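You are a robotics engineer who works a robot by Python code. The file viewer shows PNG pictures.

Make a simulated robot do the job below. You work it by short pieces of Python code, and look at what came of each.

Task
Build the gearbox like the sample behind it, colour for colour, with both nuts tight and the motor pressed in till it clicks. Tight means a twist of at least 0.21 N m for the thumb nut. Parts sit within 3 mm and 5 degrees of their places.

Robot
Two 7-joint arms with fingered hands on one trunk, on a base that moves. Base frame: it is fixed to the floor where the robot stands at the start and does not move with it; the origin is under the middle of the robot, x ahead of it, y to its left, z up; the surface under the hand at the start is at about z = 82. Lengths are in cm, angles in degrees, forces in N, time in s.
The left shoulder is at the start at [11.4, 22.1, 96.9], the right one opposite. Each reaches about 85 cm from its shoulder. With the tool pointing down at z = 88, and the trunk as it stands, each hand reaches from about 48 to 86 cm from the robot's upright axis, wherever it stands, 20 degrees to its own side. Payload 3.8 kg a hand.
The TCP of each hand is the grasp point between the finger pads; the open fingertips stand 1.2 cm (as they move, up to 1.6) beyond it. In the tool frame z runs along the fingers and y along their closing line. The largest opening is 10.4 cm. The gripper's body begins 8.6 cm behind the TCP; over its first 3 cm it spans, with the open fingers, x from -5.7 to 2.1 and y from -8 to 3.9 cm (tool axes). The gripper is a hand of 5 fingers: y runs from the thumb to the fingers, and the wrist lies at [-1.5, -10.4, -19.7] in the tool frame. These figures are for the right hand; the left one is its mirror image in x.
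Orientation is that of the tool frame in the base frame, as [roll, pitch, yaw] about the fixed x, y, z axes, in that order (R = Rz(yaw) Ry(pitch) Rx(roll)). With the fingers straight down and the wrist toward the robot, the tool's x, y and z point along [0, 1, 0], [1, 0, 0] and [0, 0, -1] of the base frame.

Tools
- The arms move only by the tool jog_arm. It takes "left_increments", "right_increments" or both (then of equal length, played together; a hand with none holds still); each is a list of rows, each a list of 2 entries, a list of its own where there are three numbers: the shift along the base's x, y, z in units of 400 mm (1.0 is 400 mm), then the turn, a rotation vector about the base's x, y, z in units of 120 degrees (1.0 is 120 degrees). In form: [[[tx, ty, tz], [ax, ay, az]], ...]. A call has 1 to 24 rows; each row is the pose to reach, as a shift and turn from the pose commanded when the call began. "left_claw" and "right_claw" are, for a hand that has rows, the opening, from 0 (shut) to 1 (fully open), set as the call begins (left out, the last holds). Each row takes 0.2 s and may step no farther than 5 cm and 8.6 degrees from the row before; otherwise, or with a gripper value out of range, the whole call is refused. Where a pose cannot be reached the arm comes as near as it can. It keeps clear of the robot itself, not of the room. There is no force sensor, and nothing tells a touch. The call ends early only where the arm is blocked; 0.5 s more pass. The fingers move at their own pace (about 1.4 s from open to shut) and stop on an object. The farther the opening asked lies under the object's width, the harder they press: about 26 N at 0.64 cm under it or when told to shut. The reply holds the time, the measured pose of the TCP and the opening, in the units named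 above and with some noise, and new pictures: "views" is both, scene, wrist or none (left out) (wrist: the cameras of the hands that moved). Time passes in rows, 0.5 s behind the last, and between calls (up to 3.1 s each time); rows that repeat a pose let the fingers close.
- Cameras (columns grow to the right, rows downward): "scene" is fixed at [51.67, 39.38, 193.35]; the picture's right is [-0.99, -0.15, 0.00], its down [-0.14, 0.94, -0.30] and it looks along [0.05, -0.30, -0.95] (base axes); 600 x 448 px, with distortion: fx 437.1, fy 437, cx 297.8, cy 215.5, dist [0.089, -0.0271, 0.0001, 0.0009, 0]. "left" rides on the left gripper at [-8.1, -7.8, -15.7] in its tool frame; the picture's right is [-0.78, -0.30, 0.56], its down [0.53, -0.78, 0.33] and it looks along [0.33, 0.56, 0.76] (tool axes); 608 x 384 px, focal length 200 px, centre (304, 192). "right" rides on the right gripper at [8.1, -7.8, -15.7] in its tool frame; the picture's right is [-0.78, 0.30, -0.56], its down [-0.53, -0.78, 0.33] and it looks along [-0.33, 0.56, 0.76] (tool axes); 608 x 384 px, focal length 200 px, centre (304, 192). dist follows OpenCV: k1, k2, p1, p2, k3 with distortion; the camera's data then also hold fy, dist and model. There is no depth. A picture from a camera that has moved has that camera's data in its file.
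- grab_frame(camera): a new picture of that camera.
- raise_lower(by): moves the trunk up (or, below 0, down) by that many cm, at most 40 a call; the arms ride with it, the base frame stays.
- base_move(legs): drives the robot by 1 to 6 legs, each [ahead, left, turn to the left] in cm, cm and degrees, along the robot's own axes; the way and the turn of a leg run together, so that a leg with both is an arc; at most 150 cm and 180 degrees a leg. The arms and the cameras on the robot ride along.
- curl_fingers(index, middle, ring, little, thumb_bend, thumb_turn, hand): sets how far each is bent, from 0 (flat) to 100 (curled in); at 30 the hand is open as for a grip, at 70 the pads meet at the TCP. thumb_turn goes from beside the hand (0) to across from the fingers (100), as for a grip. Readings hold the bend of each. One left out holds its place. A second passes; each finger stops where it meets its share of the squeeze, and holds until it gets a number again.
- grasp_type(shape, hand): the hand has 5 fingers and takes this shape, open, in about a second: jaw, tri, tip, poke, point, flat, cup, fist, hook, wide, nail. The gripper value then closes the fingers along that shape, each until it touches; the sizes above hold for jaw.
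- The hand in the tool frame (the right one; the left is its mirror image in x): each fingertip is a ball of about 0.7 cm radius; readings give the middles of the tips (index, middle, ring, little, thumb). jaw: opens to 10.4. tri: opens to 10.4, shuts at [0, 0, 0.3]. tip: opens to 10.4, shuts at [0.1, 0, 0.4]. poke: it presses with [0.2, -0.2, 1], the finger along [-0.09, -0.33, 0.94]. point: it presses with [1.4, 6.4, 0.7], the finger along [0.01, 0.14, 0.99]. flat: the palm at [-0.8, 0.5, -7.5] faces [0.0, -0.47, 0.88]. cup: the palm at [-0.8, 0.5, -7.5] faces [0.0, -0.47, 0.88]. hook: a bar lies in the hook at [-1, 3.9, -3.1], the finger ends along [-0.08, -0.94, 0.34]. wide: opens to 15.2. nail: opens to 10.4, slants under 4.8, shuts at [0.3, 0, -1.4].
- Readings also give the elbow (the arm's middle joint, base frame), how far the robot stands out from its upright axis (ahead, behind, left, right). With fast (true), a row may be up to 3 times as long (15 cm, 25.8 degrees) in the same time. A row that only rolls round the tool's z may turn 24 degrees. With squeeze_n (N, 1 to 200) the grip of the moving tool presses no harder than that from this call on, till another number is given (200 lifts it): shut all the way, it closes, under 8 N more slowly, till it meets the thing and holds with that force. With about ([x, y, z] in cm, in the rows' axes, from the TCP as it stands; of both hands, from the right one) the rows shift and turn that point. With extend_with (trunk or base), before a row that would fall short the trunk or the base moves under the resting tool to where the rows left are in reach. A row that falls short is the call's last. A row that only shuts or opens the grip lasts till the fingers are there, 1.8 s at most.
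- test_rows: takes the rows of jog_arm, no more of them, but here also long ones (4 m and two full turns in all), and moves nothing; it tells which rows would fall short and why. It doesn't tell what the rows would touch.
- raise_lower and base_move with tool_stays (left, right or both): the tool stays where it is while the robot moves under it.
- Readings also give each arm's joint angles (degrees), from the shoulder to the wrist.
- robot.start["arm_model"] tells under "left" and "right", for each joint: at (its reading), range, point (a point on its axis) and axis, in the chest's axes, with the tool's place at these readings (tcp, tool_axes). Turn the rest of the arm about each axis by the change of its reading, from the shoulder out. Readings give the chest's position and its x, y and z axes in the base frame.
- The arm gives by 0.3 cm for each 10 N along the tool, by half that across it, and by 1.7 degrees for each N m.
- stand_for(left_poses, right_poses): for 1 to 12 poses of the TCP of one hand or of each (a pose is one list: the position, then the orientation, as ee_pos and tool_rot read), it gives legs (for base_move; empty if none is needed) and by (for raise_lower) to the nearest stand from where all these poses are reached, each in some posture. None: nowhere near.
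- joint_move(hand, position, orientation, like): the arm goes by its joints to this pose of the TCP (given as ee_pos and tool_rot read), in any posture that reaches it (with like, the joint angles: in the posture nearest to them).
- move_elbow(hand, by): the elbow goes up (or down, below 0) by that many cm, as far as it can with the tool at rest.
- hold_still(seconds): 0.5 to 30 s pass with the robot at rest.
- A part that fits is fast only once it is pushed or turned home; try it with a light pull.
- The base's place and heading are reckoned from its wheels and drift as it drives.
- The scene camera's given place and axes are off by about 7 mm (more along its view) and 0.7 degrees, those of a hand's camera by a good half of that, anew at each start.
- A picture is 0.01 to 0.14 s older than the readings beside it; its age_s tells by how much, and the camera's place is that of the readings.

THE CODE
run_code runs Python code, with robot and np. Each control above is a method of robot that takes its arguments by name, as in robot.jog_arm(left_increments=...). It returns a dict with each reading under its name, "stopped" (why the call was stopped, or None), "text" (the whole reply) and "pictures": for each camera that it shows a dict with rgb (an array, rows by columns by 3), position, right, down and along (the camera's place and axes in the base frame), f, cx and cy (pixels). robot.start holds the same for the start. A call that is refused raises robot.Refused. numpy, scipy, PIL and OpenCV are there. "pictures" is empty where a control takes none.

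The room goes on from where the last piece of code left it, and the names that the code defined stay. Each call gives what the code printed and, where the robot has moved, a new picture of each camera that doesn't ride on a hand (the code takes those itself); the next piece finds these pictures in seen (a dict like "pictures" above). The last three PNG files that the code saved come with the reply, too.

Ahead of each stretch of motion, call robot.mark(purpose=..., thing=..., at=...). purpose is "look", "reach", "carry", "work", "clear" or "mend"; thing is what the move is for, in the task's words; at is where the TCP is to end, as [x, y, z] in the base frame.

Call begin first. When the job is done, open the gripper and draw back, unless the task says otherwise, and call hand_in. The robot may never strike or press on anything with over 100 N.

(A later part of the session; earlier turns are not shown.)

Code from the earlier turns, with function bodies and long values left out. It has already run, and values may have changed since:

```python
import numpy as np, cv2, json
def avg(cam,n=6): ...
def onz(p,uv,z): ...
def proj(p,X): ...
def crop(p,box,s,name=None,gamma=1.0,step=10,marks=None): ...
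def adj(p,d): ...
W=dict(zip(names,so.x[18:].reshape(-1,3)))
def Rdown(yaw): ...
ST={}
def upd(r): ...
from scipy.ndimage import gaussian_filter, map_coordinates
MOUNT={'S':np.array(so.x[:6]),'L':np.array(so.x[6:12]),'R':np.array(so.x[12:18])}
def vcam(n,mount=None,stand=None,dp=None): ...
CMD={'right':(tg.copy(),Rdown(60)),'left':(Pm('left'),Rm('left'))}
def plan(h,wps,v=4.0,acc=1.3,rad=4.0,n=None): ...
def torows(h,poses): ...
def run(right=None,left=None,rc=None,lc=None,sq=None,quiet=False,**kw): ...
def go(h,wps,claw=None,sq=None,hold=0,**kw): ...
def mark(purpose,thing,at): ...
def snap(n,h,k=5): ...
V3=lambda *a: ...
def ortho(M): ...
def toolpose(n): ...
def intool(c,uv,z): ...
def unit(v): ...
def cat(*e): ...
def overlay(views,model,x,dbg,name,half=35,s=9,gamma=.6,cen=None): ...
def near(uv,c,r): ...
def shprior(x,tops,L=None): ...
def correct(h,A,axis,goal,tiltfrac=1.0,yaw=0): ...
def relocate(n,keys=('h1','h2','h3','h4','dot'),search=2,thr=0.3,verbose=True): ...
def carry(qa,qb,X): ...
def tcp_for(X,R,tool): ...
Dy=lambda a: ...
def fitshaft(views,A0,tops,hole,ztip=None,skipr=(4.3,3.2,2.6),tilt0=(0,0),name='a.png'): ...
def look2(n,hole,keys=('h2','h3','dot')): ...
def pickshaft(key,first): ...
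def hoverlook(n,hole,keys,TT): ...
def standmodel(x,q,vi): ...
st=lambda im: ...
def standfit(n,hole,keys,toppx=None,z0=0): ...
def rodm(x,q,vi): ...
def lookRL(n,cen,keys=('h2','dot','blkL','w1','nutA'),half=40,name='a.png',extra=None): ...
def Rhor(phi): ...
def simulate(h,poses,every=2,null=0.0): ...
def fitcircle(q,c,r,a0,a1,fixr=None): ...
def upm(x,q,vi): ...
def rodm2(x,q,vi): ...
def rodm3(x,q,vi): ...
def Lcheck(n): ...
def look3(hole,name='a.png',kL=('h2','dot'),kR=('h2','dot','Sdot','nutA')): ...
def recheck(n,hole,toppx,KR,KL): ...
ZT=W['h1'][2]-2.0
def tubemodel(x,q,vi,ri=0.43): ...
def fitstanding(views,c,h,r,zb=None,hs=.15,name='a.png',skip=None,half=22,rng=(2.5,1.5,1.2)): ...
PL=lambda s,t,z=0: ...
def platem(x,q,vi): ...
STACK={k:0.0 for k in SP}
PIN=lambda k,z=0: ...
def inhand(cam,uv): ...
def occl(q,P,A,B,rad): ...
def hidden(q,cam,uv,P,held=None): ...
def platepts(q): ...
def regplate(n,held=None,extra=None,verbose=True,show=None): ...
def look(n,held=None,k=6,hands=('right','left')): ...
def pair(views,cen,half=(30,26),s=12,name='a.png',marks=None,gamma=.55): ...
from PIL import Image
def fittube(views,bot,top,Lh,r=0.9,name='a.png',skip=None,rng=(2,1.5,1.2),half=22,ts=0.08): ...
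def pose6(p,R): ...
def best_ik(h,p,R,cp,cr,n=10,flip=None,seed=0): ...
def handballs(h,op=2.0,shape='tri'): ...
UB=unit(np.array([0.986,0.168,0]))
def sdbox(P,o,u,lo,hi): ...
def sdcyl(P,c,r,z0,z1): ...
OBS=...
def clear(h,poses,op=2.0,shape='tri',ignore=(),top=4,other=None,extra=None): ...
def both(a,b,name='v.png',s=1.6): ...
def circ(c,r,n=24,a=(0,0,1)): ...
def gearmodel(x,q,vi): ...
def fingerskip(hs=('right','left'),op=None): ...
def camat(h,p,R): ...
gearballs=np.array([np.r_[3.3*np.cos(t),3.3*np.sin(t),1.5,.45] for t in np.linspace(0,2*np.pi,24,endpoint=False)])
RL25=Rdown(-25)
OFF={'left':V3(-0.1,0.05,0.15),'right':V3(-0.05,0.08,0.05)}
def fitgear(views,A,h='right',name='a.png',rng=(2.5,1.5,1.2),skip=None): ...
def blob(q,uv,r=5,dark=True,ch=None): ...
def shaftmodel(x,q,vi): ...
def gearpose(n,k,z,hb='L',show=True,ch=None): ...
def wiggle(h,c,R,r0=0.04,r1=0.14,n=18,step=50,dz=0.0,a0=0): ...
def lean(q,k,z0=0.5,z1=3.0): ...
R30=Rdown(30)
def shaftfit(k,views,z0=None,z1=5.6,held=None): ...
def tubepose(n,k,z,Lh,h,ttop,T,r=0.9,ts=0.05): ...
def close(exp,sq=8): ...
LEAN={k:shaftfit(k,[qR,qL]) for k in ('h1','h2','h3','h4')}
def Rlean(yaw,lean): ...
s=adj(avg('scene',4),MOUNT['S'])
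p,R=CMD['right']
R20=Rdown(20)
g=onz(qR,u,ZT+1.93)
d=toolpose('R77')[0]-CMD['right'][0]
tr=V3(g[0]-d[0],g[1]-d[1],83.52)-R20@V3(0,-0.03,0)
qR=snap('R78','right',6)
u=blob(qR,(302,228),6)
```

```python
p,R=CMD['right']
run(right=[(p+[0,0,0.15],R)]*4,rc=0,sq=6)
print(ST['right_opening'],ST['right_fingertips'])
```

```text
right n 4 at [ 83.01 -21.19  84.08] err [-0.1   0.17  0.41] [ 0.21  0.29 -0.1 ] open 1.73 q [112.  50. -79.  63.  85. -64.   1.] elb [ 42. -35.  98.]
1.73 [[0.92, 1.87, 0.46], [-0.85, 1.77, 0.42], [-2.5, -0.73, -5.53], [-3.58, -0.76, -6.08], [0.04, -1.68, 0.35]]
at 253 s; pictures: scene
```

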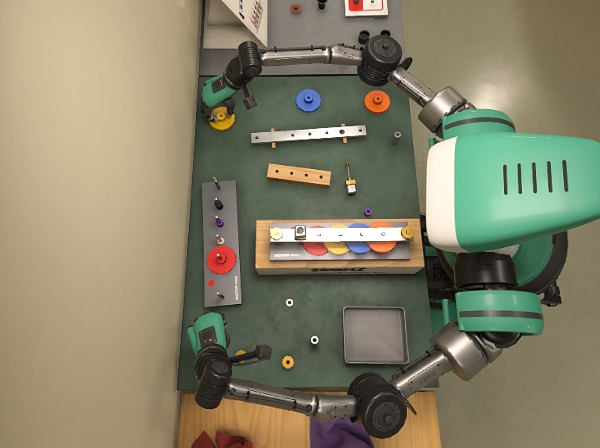

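```python
qR=snap('R79','right',6)
u=blob(qR,(301,228),6); print(u,toolpose('R79')[0]-CMD['right'][0])
print(robot.test_rows(right_increments=torows('right',[CMD['right']]))['text'][:300],CMD['right'][0])
Image.fromarray(np.hstack([crop(qR,(265,195,335,265),9,None,0.9),crop(vcam('R59'),(265,195,335,265),9,None,0.8)])).save('a.png')
```

```text
[301.51 226.58] [-0.13  0.17  0.3 ]
every row is in reach
right fingertips at the last pose, as now bent (base frame): [[84.6, -19.9, 83.3], [85.1, -21.6, 83.3], [83.3, -24.0, 89.2], [83.6, -25.1, 89.8], [81.5, -22.0, 83.3]] [ 83.11 -21.36  83.67]
at 253 s; pictures: scene, a.png
```

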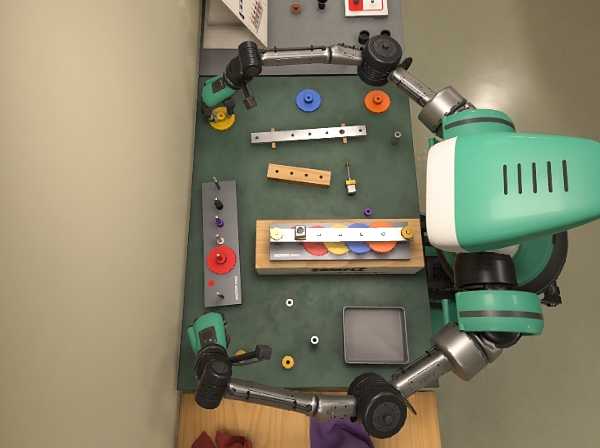

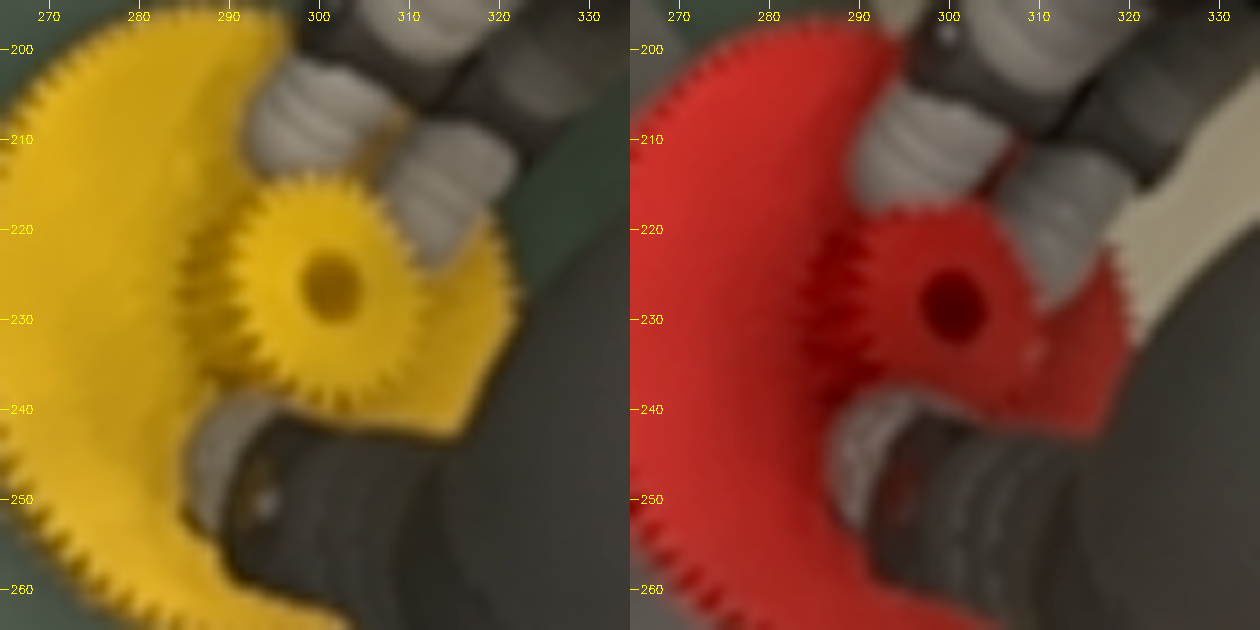

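```python
p,R=CMD['right']
mark('carry','yellow gear',PIN('h2',9))
go('right',[(p+[-0.3,0,2.2],R)],v=.5,acc=.15)
print(ST['right_opening'],ST['right_fingertips'])
qR=snap('R80','right',6)
u=blob(qR,(301,228),6); print(u)
Image.fromarray(np.hstack([crop(qR,(250,185,340,275),7,None,0.9),crop(vcam('R79'),(250,185,340,275),7,None,0.9)])).save('a.png')
```

```text
right n 8 at [ 82.75 -21.36  85.86] err [-0.06 -0.   -0.01] [0.21 0.29 0.  ] open 1.67 q [113.  50. -78.  64.  84. -66.   1.] elb [ 43. -35.  99.]
1.67 [[0.92, 1.78, 0.46], [-0.83, 1.69, 0.46], [-2.47, -0.57, -6.46], [-3.68, -0.59, -7.02], [-0.01, -1.43, 0.28]]
[301.55 226.08]
at 255 s; pictures: scene, a.png
```

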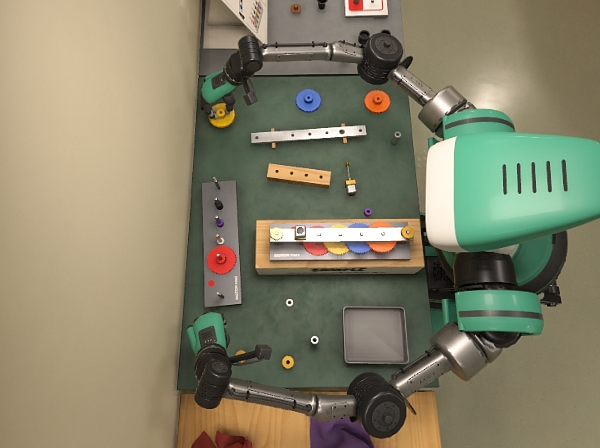

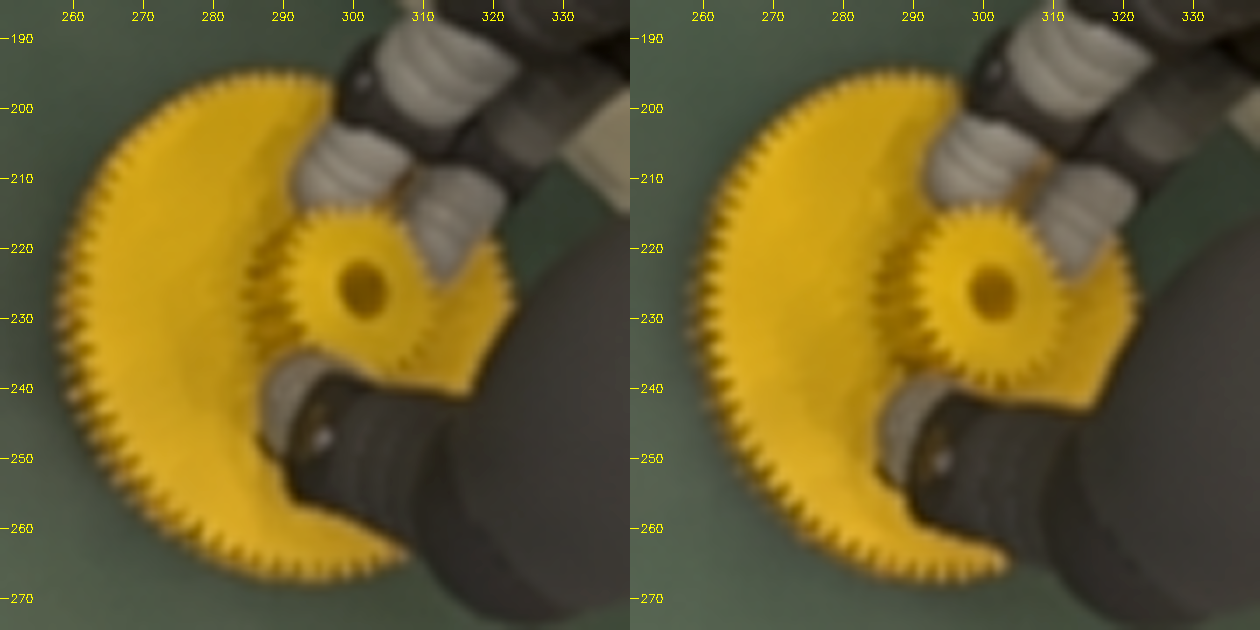

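```python
GTOP=intool('R',u,0.1); print(GTOP)
T2=PIN('h2',6.1)+V3(-0.03,0.03,0)
hr=T2+[0,0,0.9]-R30@(GTOP+[0,0,1.93])-V3(0.05,0.07,0.07)
p,R=CMD['right']
pr=plan('right',[(p+[-1.5,2,4],R),(V3(78.5,-6,95.4),R30),(V3(hr[0],hr[1],95.4),R30),(hr,R30)],v=3.0,acc=.5,rad=2.0)
print(len(pr),np.round([r[0] for r in pr[-4:]],2))
clear('right',pr,2.3,ignore=('table',),extra=gearballs,other=[CMD['left']])
mark('carry','yellow gear',hr)
run(right=pr)
x=gearpose('81','h2',7.0); print(x[:3]-T2)
```

```text
[-0.04  0.3   0.1 ]
21 [[75.33 14.33 94.74]
 [75.28 14.59 93.81]
 [75.28 14.6  93.11]
 [75.28 14.6  92.87]]
  clear right h3 1.3 @20 [-3.2, -0.9, 1.5]; h1 1.4 @20 [3.2, 0.9, 1.5]; h2 2.2 @20 [0.7, 1.8, 0.4]; sR 2.4 @12 [-3.2, 0.9, 1.5]
right n 21 at [75.17 14.57 93.04] err [-0.11 -0.03  0.17] [ 0.07  0.27 -0.2 ] open 1.67 q [125.  12. -84.  60.  80. -72.  28.] elb [ 47. -17. 104.]
R81 dp [ 0.07 -0.01  0.04 -0.08  0.04 -0.  ] n 100
L81 dp [-0.08 -0.01 -0.    0.05  0.02  0.07] n 92
fit [75.483, 14.732, 91.068, -0.008, -0.031, 3.656, 0.671, 1.205, 1.987] sd [0.013, 0.012, 0.023, 0.006, 0.006, 0.011, 0.037, 0.026, 0.021] n [42, 50] med 0.18 px
top [-0.2  -0.1   3.11] [[-0.2, 0.2], [-0.2, 0.0]] bottom [-0.16 -0.02  1.11] | in tool top [-0.11  0.22  0.09] bottom [-0.07  0.3   2.09] tool-CMD [-0.09  0.05  0.29]
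[-0.13 -0.05  1.06]
at 260 s; pictures: scene, a.png
```

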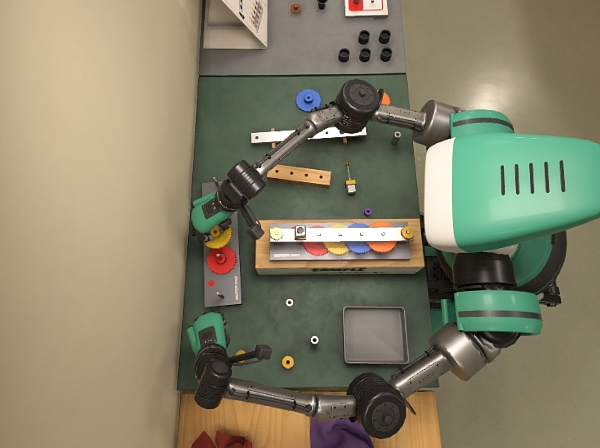

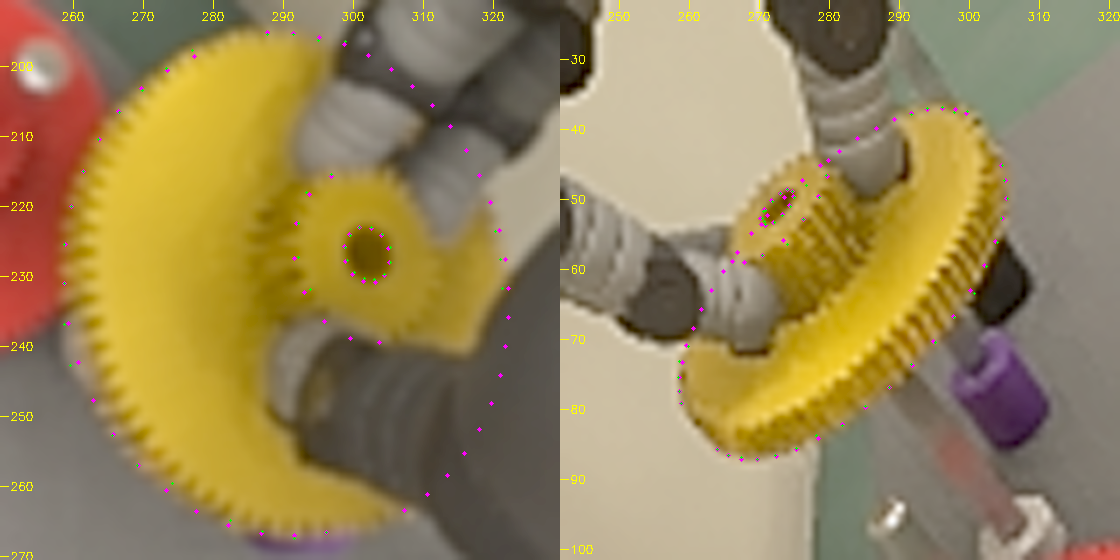

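```python
GTOP=V3(-0.1,0.23,0.09)
p,R=correct('right',x[:3],unit([-0.012,-0.033,1]),T2+[0,0,0.22],tiltfrac=0.8); print(p-CMD['right'][0])
run(right=[(p+[0,0,0.7],R),(p+[0,0,0.4],R),(p+[0,0,0.15],R),(p,R)])
x=gearpose('82','h2',6.3); print(x[:3]-T2, *lean(vcam('L82'),'h2',1.3,3.6))
```

```text
[ 0.15  0.1  -0.83]
right n 4 at [75.37 14.68 91.99] err [-0.06 -0.02 -0.04] [ 0.01 -0.15 -0.21] open 1.85 q [125.  11. -84.  59.  80. -72.  28.] elb [ 48. -16. 104.]
R82 dp [ 0.12 -0.1  -0.09 -0.09 -0.01  0.1 ] n 103
L82 dp [-0.08 -0.    0.    0.08  0.05  0.03] n 90
fit [75.681, 14.859, 90.053, 0.018, 0.003, 3.669, 0.66, 1.208, 1.952] sd [0.013, 0.012, 0.022, 0.006, 0.006, 0.011, 0.038, 0.021, 0.02] n [41, 52] med 0.16 px
top [0.05 0.1  2.06] [[-0.0, 0.1], [-0.1, 0.0]] bottom [0.04 0.1  0.09] | in tool top [-0.09  0.29  0.09] bottom [-0.03  0.32  2.05] tool-CMD [-0.03  0.09  0.07]
[0.07 0.07 0.04] [0.83 0.56 0.  ] [-0.03 -0.05  0.35] [0.03 0.04 0.01]
at 261 s; pictures: scene, a.png
```

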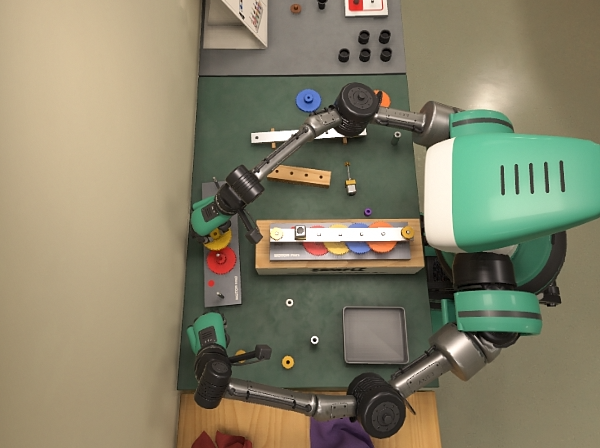

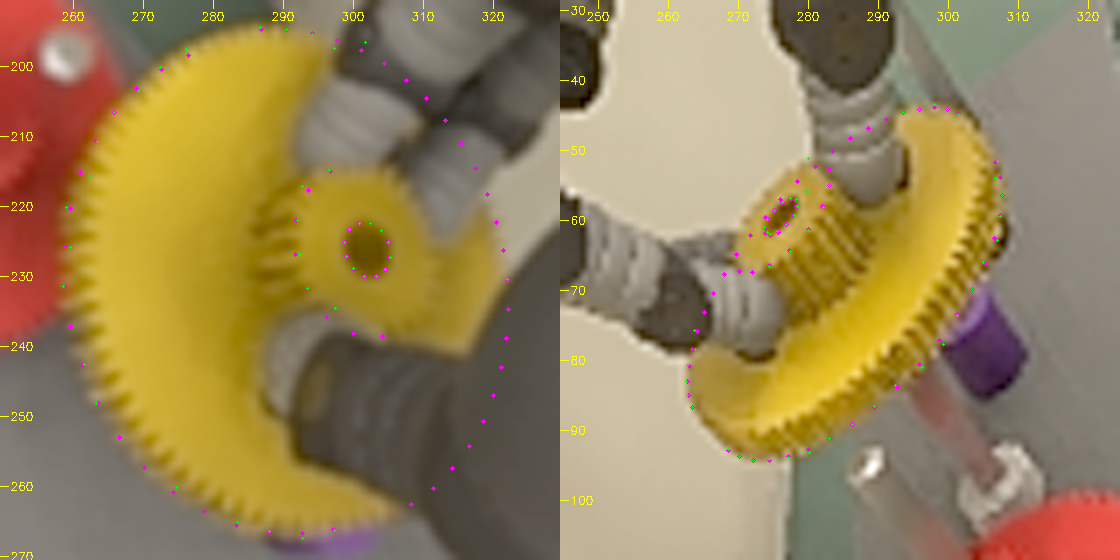

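```python
p,R=CMD['right']; d=V3(-0.05,-0.08,0)
run(right=[(p+d+[0,0,0.25],R),(p+d+[0,0,0.08],R),(p+d+[0,0,-0.1],R),(p+d+[0,0,-0.28],R)])
x=gearpose('83','h2',6.0); print(x[:3]-T2, *lean(vcam('L83'),'h2',1.3,3.4))
```

```text
right n 4 at [75.24 14.67 91.92] err [-0.14  0.05  0.17] [ 0.01 -0.15 -0.21] open 1.85 q [124.  11. -84.  60.  79. -72.  28.] elb [ 47. -17. 104.]
R83 dp [ 0.1  -0.13  0.04 -0.19  0.16  0.02] n 104
L83 dp [-0.02 -0.06 -0.02  0.03  0.02  0.04] n 90
fit [75.53, 14.841, 89.895, 0.031, -0.001, 3.659, 0.662, 1.205, 1.942] sd [0.013, 0.012, 0.022, 0.006, 0.006, 0.011, 0.038, 0.017, 0.02] n [40, 52] med 0.16 px
top [-0.09  0.06  1.9 ] [[-0.1, 0.1], [-0.1, 0.0]] bottom [-0.11  0.09 -0.06] | in tool top [-0.09  0.29  0.09] bottom [-0.02  0.32  2.05] tool-CMD [-0.12  0.13  0.2 ]
[-0.08  0.06 -0.11] [0.83 0.56 0.  ] [-0.04 -0.05  0.36] [0.03 0.04 0.01]
at 262 s; pictures: scene, a.png
```

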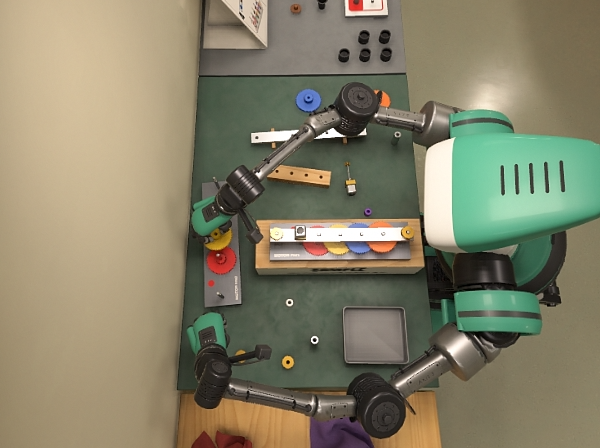

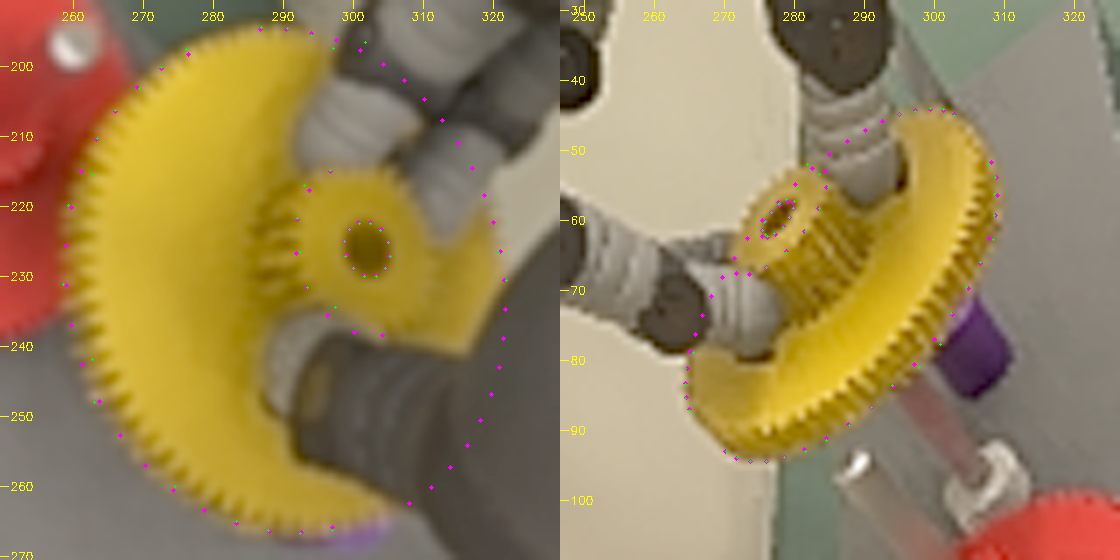

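```python
p,R=CMD['right']
run(right=[(p+[0,0,-0.17],R),(p+[0.02,-0.01,-0.35],R)])
x=gearpose('84','h2',5.7); print(x[:3]-T2)
```

```text
right n 2 at [75.36 14.65 91.47] err [-0.04  0.04  0.07] [ 0.01 -0.15 -0.21] open 1.85 q [124.  11. -84.  60.  79. -72.  28.] elb [ 48. -17. 104.]
R84 dp [ 0.03 -0.03  0.01 -0.11  0.02  0.04] n 103
L84 dp [-0.03 -0.06 -0.02  0.02  0.04  0.02] n 86
fit [75.629, 14.846, 89.429, 0.025, -0.0, 3.663, 0.649, 1.207, 1.96] sd [0.014, 0.014, 0.028, 0.006, 0.007, 0.015, 0.047, 0.018, 0.026] n [41, 52] med 0.22 px
top [0.   0.07 1.45] [[-0.1, 0.1], [-0.1, 0.0]] bottom [-0.01  0.09 -0.53] | in tool top [-0.09  0.28  0.09] bottom [-0.02  0.32  2.07] tool-CMD [-0.05  0.16  0.1 ]
[ 0.02  0.06 -0.58]
at 263 s; pictures: scene, a.png
```

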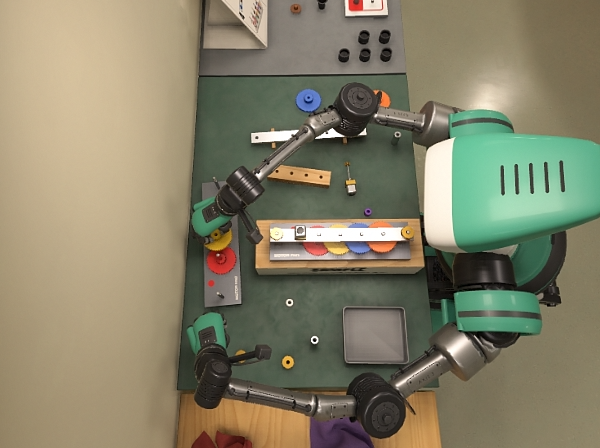

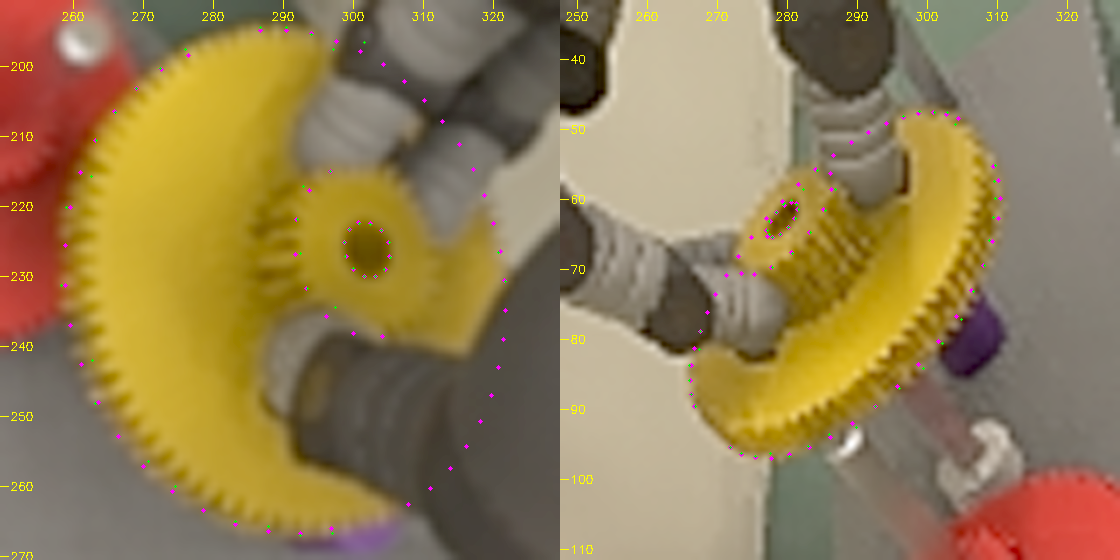

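```python
def ring(q,C,a,r,n=720):
    a=unit(a); e1=unit(V3(1,0,0)-a*a[0]); e2=np.cross(a,e1); t=np.linspace(0,2*np.pi,n,endpoint=False)
    P=C+r*(np.cos(t)[:,None]*e1+np.sin(t)[:,None]*e2); uv=proj(q,P)
    v=np.stack([map_coordinates(q['flt'][...,c],[uv[:,1],uv[:,0]],order=3,mode='nearest') for c in range(3)],1)
    return t,v,P
def teeth(q,C,a,r,Ns,a0=-70,a1=70):
    t,v,P=ring(q,C,a,r); d=q['position']-C; az=np.arctan2(d[1],d[0]); rel=np.degrees((t-az+np.pi)%(2*np.pi)-np.pi)
    w=np.clip(np.sin(np.pi*np.clip((rel-a0)/(a1-a0),0,1)),0,1); g=v.mean(1)
    from scipy.ndimage import gaussian_filter1d
    out=[]
    for N in Ns:
        h=g-gaussian_filter1d(g,len(t)/N*.6,mode='wrap'); z=(w*h*np.exp(-1j*N*t)).sum()/w.sum()*2
        out.append((N,abs(z),np.degrees(-np.angle(z)/N)))   # bright (tooth) at this angle mod 360/N
    return out
def best(o): return max(o,key=lambda x:x[1])
a_=unit([x[3],x[4],1])
for n in ('R84','L84','R83'):
    o=teeth(vcam(n),x[:3]+a_*0.72+(0 if n!='R83' else V3(-.1,0,.46)),a_,3.56,range(60,84)); print(n,'wheel',best(o),[(N,round(m,1)) for N,m,_ in o if m>0.5*best(o)[1]])
for n in ('R73','L73','L67','L68','L70','R81','R84'):
    o=teeth(vcam(n),PIN('h1',1.93),V3(0,0,1),1.2,range(18,30),-90,90); print(n,'pinion',best(o),[z for z in o if z[0]==24])
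Image.fromarray(np.hstack([crop(vcam('L67'),(280,300,325,345),14,None,.7),crop(vcam('R73'),(220,190,265,235),14,None,.7)])).save('a.png')
```

```text
R84 wheel (73, np.float64(10.992654062096983), np.float64(1.479400988201802)) [(71, np.float64(7.6)), (72, np.float64(10.5)), (73, np.float64(11.0)), (74, np.float64(8.9))]
L84 wheel (73, np.float64(4.02320683197957), np.float64(0.5246022507157875)) [(60, np.float64(2.8)), (67, np.float64(2.0)), (71, np.float64(2.1)), (72, np.float64(3.4)), (73, np.float64(4.0)), (74, np.float64(4.0)), (75, np.float64(3.5)), (76, np.float64(3.0)), (77, np.float64(2.7)), (78, np.float64(2.3))]
R83 wheel (73, np.float64(11.315059219249095), np.float64(1.618622502401982)) [(71, np.float64(7.7)), (72, np.float64(10.7)), (73, np.float64(11.3)), (74, np.float64(9.2))]
R73 pinion (24, np.float64(5.542685901525441), np.float64(-4.955393578355125)) [(24, np.float64(5.542685901525441), np.float64(-4.955393578355125))]
L73 pinion (19, np.float64(11.842413149854526), np.float64(5.016096639858221)) [(24, np.float64(9.675426414229447), np.float64(-1.79961041204635))]
L67 pinion (23, np.float64(15.368519986101568), np.float64(-1.7759670632487177)) [(24, np.float64(14.84153373151336), np.float64(-7.1918666926006605))]
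L68 pinion (23, np.float64(17.909835951201536), np.float64(-1.833789470332228)) [(24, np.float64(15.97018816281533), np.float64(-7.24566249241698))]
L70 pinion (23, np.float64(13.619255485333758), np.float64(-1.0316523446789012)) [(24, np.float64(11.010784910311141), np.float64(-6.5141905256579005))]
R81 pinion (24, np.float64(5.055921445500506), np.float64(-5.430840210128199)) [(24, np.float64(5.055921445500506), np.float64(-5.430840210128199))]
R84 pinion (24, np.float64(5.741612658541859), np.float64(-5.3673019954517525)) [(24, np.float64(5.741612658541859), np.float64(-5.3673019954517525))]
at 263 s; pictures: a.png
```

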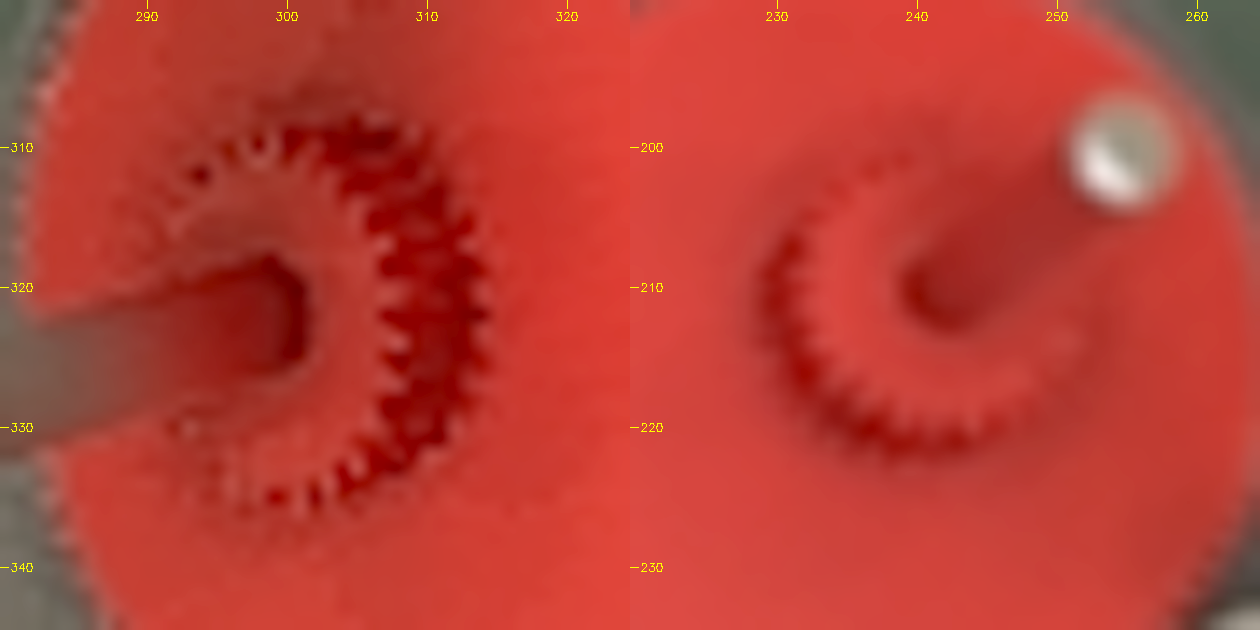

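```python
def wheelphase(n,x,a0=-70,a1=70):
    a_=unit([x[3],x[4],1]); return teeth(vcam(n),x[:3]+a_*0.72,a_,3.56,[72],a0,a1)[0][1:]
for w in ((-70,70),(-100,0),(0,90),(-110,-30)): print(w,wheelphase('R84',x,*w),wheelphase('L84',x,*w))
def meshturn(php,phw,kp,kw):
    d=PIN(kw,0)-PIN(kp,0); az=np.degrees(np.arctan2(d[1],d[0]))
    f=((php-az)/15+.5)%1-.5; want=az+180-(f+.5)*5
    return ((want-phw)/5+.5)%1*5-2.5
print(meshturn(-5.7,wheelphase('R84',x,-100,0)[1],'h1','h2'))
```

```text
(-70, 70) (np.float64(10.489613575579892), np.float64(-0.764140206416967)) (np.float64(3.3787805871842833), np.float64(-1.1378811429667748))
(-100, 0) (np.float64(9.435747870258426), np.float64(-0.34052307467442994)) (np.float64(2.7511510610737817), np.float64(-0.5078116852005462))
(0, 90) (np.float64(9.568709163994564), np.float64(-1.0621076751732925)) (np.float64(1.8884714963649307), np.float64(-1.5916970182919308))
(-110, -30) (np.float64(8.147376832860648), np.float64(-0.28192650950050785)) (np.float64(0.5299467822999997), np.float64(-0.7197778927147315))
-1.6814729031838205
at 263 s; pictures: none, as the robot has not moved
```

```python
p,R=CMD['right']
pn,Rn=correct('right',x[:3],unit([0.018,0,1]),PIN('h2',1.68)+[0.02,0.01,0],tiltfrac=0.7,yaw=-1.7); print(pn-p)
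go('right',[(V3(pn[0],pn[1],p[2]-2),Rn),(pn,Rn)],v=1.0,acc=.25,rad=1)
def gearlow(n,k,z):
    a,b=look(n,held=(PIN(k,z),PIN(k,z+1.9),3.9))
    x=fitgear([a,b],PIN(k,z),skip=lambda q,vi,uv,P:(np.linalg.norm(P[:,:2]-PIN(k,0)[:2],axis=1)<.7)); tp,tR=toolpose('R'+n)
    print('bottom',x[:3]-PIN(k,0),'in tool',tR.T@(x[:3]-tp),'tool-CMD',tp-CMD['right'][0]); return x
x=gearlow('85','h2',1.7)
```

```text
[ 0.   -0.07 -3.84]
right n 8 at [75.39 14.49 87.53] err [-0.01 -0.05 -0.03] [0.22 0.22 0.  ] open 1.85 q [121.  13. -86.  64.  75. -69.  33.] elb [ 48. -17. 102.]
R85 dp [ 0.04 -0.09 -0.06 -0.06  0.02  0.02] n 94
L85 dp [-0.02 -0.05 -0.04  0.03  0.03  0.02] n 83
fit [75.664, 14.782, 85.592, 0.006, -0.022] sd [0.025, 0.019, 0.019, 0.007, 0.005] n [26, 36] med 0.31 px
bottom [0.02 0.03 1.68] in tool [-0.05  0.37  2.09] tool-CMD [-0.09  0.16  0.13]
at 265 s; pictures: scene, a.png
```

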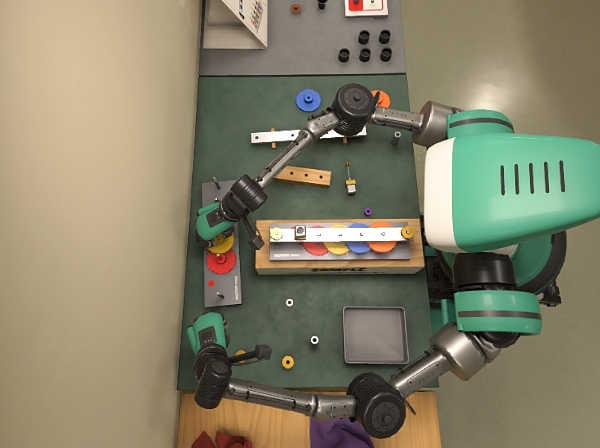

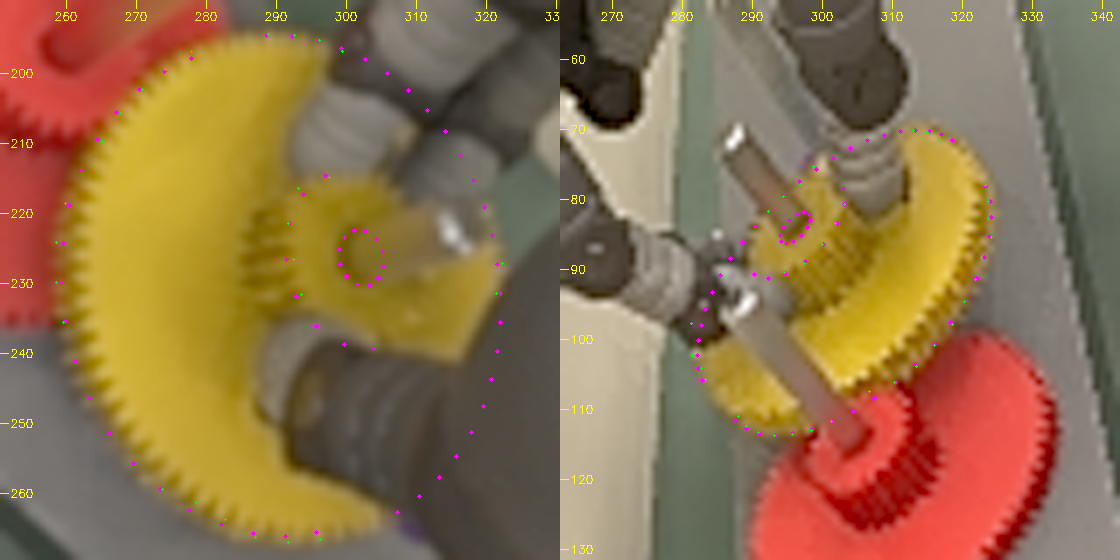

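```python
p,R=CMD['right']
run(right=[(p+[0,0,-z],R) for z in (0.2,0.45,0.67,0.8)])
x=gearlow('86','h2',0.9)
```

```text
right n 4 at [75.29 14.64 86.85] err [-0.11  0.1   0.09] [0.22 0.22 0.  ] open 1.81 q [120.  14. -86.  65.  74. -68.  33.] elb [ 48. -18. 101.]
R86 dp [ 0.03 -0.16 -0.01 -0.03 -0.09  0.14] n 88
L86 dp [-0.02 -0.06 -0.03  0.04  0.03  0.03] n 81
fit [75.622, 14.674, 84.848, 0.013, -0.016] sd [0.017, 0.014, 0.02, 0.006, 0.006] n [25, 36] med 0.23 px
bottom [-0.02 -0.08  0.94] in tool [-0.04  0.32  2.04] tool-CMD [-0.08  0.08  0.13]
at 266 s; pictures: scene, a.png
```

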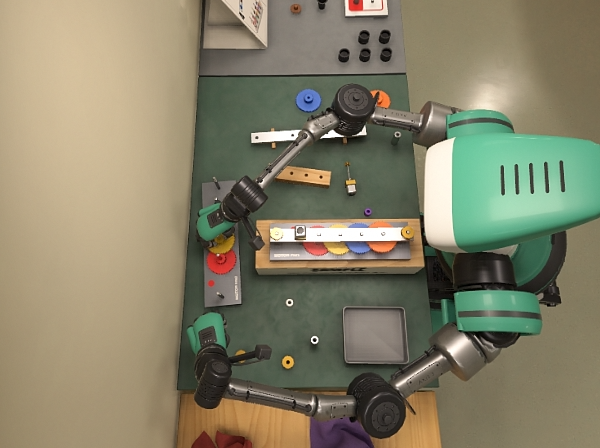

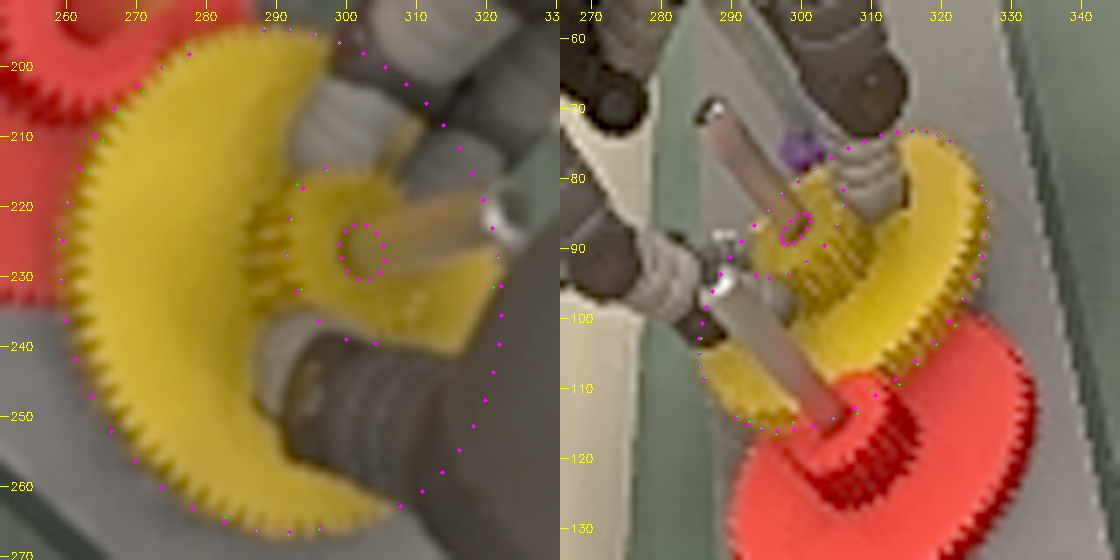

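```python
p,R=CMD['right']
def release(h,claw,dz=-0.04,need=None,sq=None):
    p,R=CMD[h]; run(**{h:[(p+[0,0,dz],R)],('rc' if h=='right' else 'lc'):claw,'sq':sq})
    need=claw*10.4-0.9 if need is None else need
    for i in range(3):
        if ST[h+'_opening']>need: return
        upd(robot.hold_still(seconds=0.5)); print('wait',ST[h+'_opening'])
    raise RuntimeError('not open')
mark('clear','yellow gear',p+[0,0,8])
release('right',0.40,-0.06)
STACK['h2']=2.82
RBl=Rlean(45,2.5)
tr=V3(W['blu'][0],W['blu'][1],83.75)-V3(-0.04,0.1,0)-RBl@V3(0,0.05,0)
tp,tR=toolpose('L86'); qL=vcam('L86'); ub=blob(qL,(300.5,231),5); print(ub,intool('L',ub,-0.55))
T1=PIN('h1',6.1)+V3(-0.06,0.03,0)
hl=T1+[0,0,1.0+2.2]-RL25@V3(0,-0.1,0)-OFF['left']
pr=plan('right',[(p+[0,0,7.8],R),(V3(74,-4,95),Rdown(36)),(tr+[1,2,7],RBl),(tr+[0,0,3.5],RBl),(tr,RBl)],v=4,acc=1.0,rad=3.5)
pl=[CMD['left']]*4+plan('left',[(V3(70.5,35,95.8),Rdown(-55)),(V3(hl[0],hl[1],95.8),RL25),(hl,RL25)],v=3.0,acc=.6,rad=2.2)
print(len(pr),len(pl))
clear('right',pr,4.3,ignore=('table','blu'),other=pl,top=5); clear('left',pl,1.8,ignore=('table',),extra=np.array([[0,0,1.4,.9]]),top=5)
mark('reach','blue gear (right hand); black spacer to its shaft (left hand)',tr)
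run(right=pr,left=pl)
qR=snap('R87','right',5)
u=blob(qR,(301,228),6); print(u,intool('R',u,0.05),toolpose('R87')[0],toolpose('R87')[0]-CMD['right'][0])
crop(qR,(250,185,340,275),7,'a.png',0.8)
```

```text
right n 1 at [75.34 14.66 86.81] err [-0.06  0.12  0.11] [0.22 0.22 0.  ] open 4.56 q [120.  14. -86.  65.  74. -68.  33.] elb [ 48. -18. 101.]
[299.86 231.92] [ 0.06 -0.06 -0.55]
20 18
  clear right h2 1.5 @0 [0.7, 2.8, 0.4]; sbar 2.2 @0 [8.5, -8.5, -16.7]; h3 2.3 @0 [-4.7, 1.8, -5.0]; h1 3.2 @0 [0.7, 2.8, 0.4]; sR 3.3 @7 [-1.0, 2.8, 0.4]
  clear left h1 0.8 @17 [0.0, 0.0, 1.4]; sL 2.5 @10 [0.0, 0.0, 1.4]; wall 3.2 @16 [4.7, 2.8, -8.5]; h2 3.3 @17 [-0.7, 1.6, 0.4]; nutA 5.6 @0 [-0.0, -1.6, 0.3]
right n 20 at [ 59.61 -30.77  83.89] err [-0.05  0.24  0.14] [ 0.07  0.07 -0.1 ] open 4.06 q [106. 100. -75. 109. 113. -64. -30.] elb [ 21. -47.  98.]
left n 20 at [74.32 19.45 93.39] err [-0.2   0.12  0.3 ] [ 0.14 -0.17  0.2 ] open 0.92 q [117.  25. -71.  67.  80. -75.   9.] elb [ 39.  40. 101.]
[301.24 228.97] [-0.08 -0.01  0.05] [ 59.46 -30.79  84.03] [-0.2   0.21  0.28]
at 272 s; pictures: scene, a.png
```

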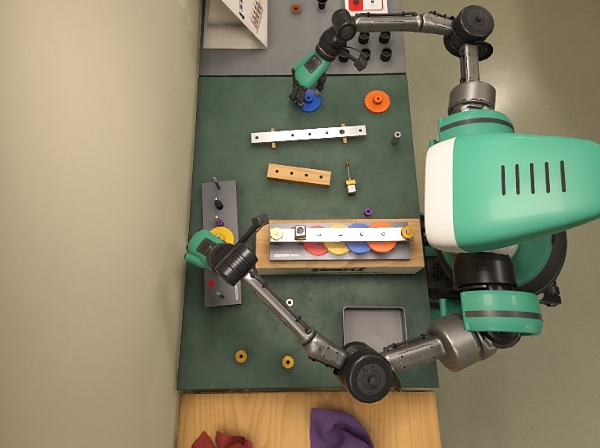

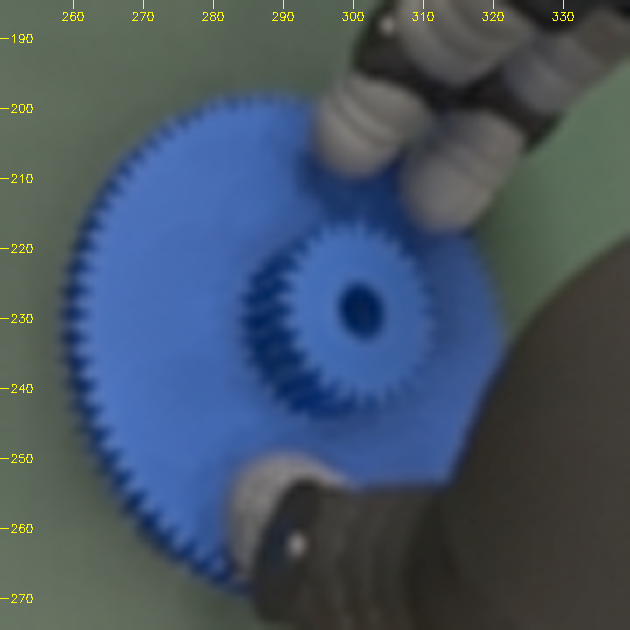

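```python
run(right=[CMD['right']]*4,rc=0,sq=6)
print(ST['right_opening'],ST['right_fingertips'])
```

```text
right n 4 at [ 59.73 -30.92  83.89] err [0.07 0.09 0.14] [0.07 0.21 0.  ] open 1.88 q [106. 100. -75. 109. 113. -64. -30.] elb [ 21. -47.  98.]
1.88 [[0.89, 1.68, 0.36], [-0.86, 1.79, 0.33], [-2.52, -0.7, -5.56], [-3.62, -0.84, -6.18], [0.09, -1.41, 0.3]]
at 274 s; pictures: scene
```

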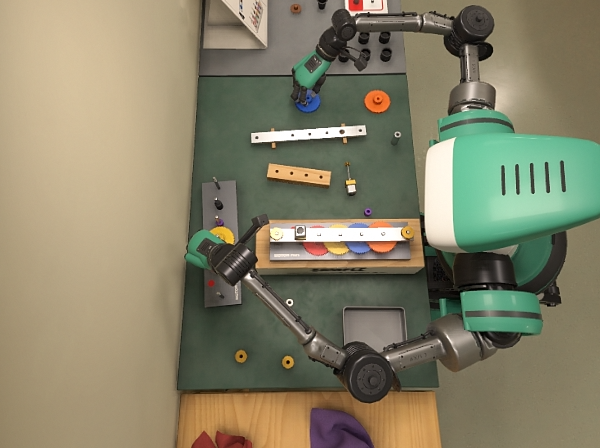

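```python
qa=snap('R88','right',4); print(toolpose('R88')[0])
p,R=CMD['right']; OBS.pop('blu',None)
mark('carry','blue gear',V3(75.5,-5,90))
go('right',[(p+[0,0,2.2],R)],v=.55,acc=.15)
print(ST['right_opening'],ST['right_fingertips'])
qR=snap('R89','right',5)
u=blob(qR,(301,228),6); print(u)
Image.fromarray(np.hstack([crop(qa,(250,185,340,275),7,None,0.8),crop(qR,(250,185,340,275),7,None,0.8)])).save('a.png')
```

```text
[ 59.59 -30.74  84.07]
right n 8 at [ 59.68 -31.03  86.13] err [ 0.02 -0.02  0.18] [ 0.21  0.21 -0.  ] open 1.75 q [107.  99. -73. 108. 114. -67. -29.] elb [ 21. -47.  98.]
1.75 [[0.93, 1.59, 0.38], [-0.71, 1.94, 0.44], [-2.5, -0.53, -6.39], [-3.6, -0.73, -6.76], [-0.11, -1.51, 0.36]]
[302.47 227.  ]
at 276 s; pictures: scene, a.png
```

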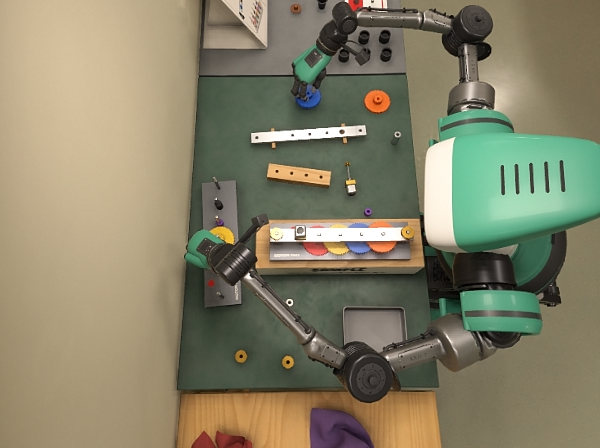

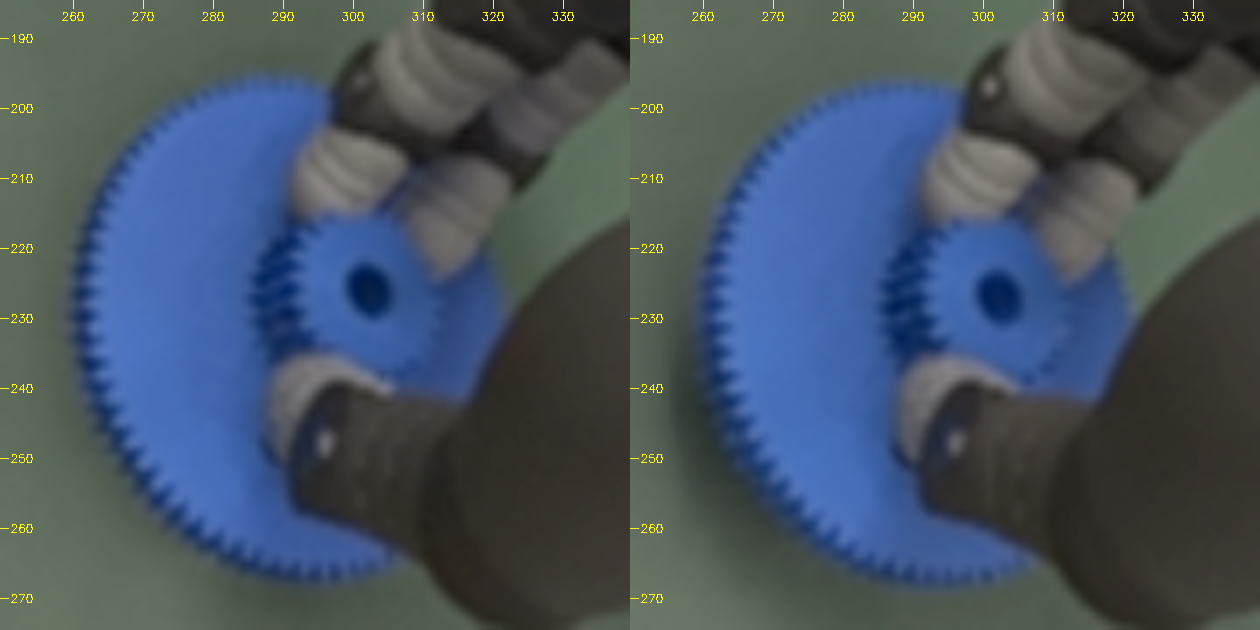

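```python
p,R=CMD['right']; waitR=V3(75.3,-5.5,90); RW=Rlean(88,2.5)
pr=plan('right',[(p+[1,1.5,4],R),(waitR,RW)],v=3.0,acc=.6,rad=3.5)
clear('right',pr,2.3,ignore=('table',),extra=gearballs,other=[CMD['left']])
run(right=pr)
TT=V3(0.06,-0.06,-0.55)
x=tubepose('90','h1',7.2,2.68,'left',TT,T1)
qR,qL=vcam('R90'),vcam('L90'); both(qR,qL)
for k in ('h1','h2','h3','h4'): LEAN[k]=shaftfit(k,[qR,qL],held=(PIN('h1',7),PIN('h1',10),1.1))
```

```text
clear right sR 2.9 @15 [-1.6, 2.9, 1.5]; rack 4.2 @10 [3.2, 0.9, 1.5]; wall 6.5 @15 [-4.7, 2.8, -8.5]; h4 7.1 @15 [-0.9, 3.2, 1.5]
right n 16 at [75.31 -5.35 90.18] err [0.01 0.15 0.18] [ 0.01  0.2  -0.3 ] open 1.64 q [116.  32. -73.  50. 115. -87. -59.] elb [ 46. -27. 101.]
R90 dp [-0.   -0.1   0.05 -0.16  0.07 -0.01] n 94
L90 dp [ 0.04  0.01  0.03 -0.13  0.01  0.08] n 109
fit [74.464, 19.539, 91.048, 0.013, -0.027, 2.601, 0.899] sd [0.023, 0.03, 0.022, 0.012, 0.012, 0.032, 0.011] n [31, 26] med 0.23 px
top [0.08 0.04 3.63] [[-0.1, -0.0], [-0.0, -0.0]] fit top [0.07 0.03 3.64] bottom [0.03 0.1  1.04] | tool top [ 0.09 -0.07 -0.49] tool-CMD [0.02 0.03 0.05]
h1 lean [-0.01  0.  ] sd [0.02 0.02] [28, 20]
h2 lean [0.05 0.02] sd [0.01 0.01] [27, 28]
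h3 lean [0.02 0.01] sd [0.02 0.01] [28, 28]
h4 lean [ 0.02 -0.04] sd [0.02 0.02] [3, 27]
at 279 s; pictures: scene, a.png, v.png
```

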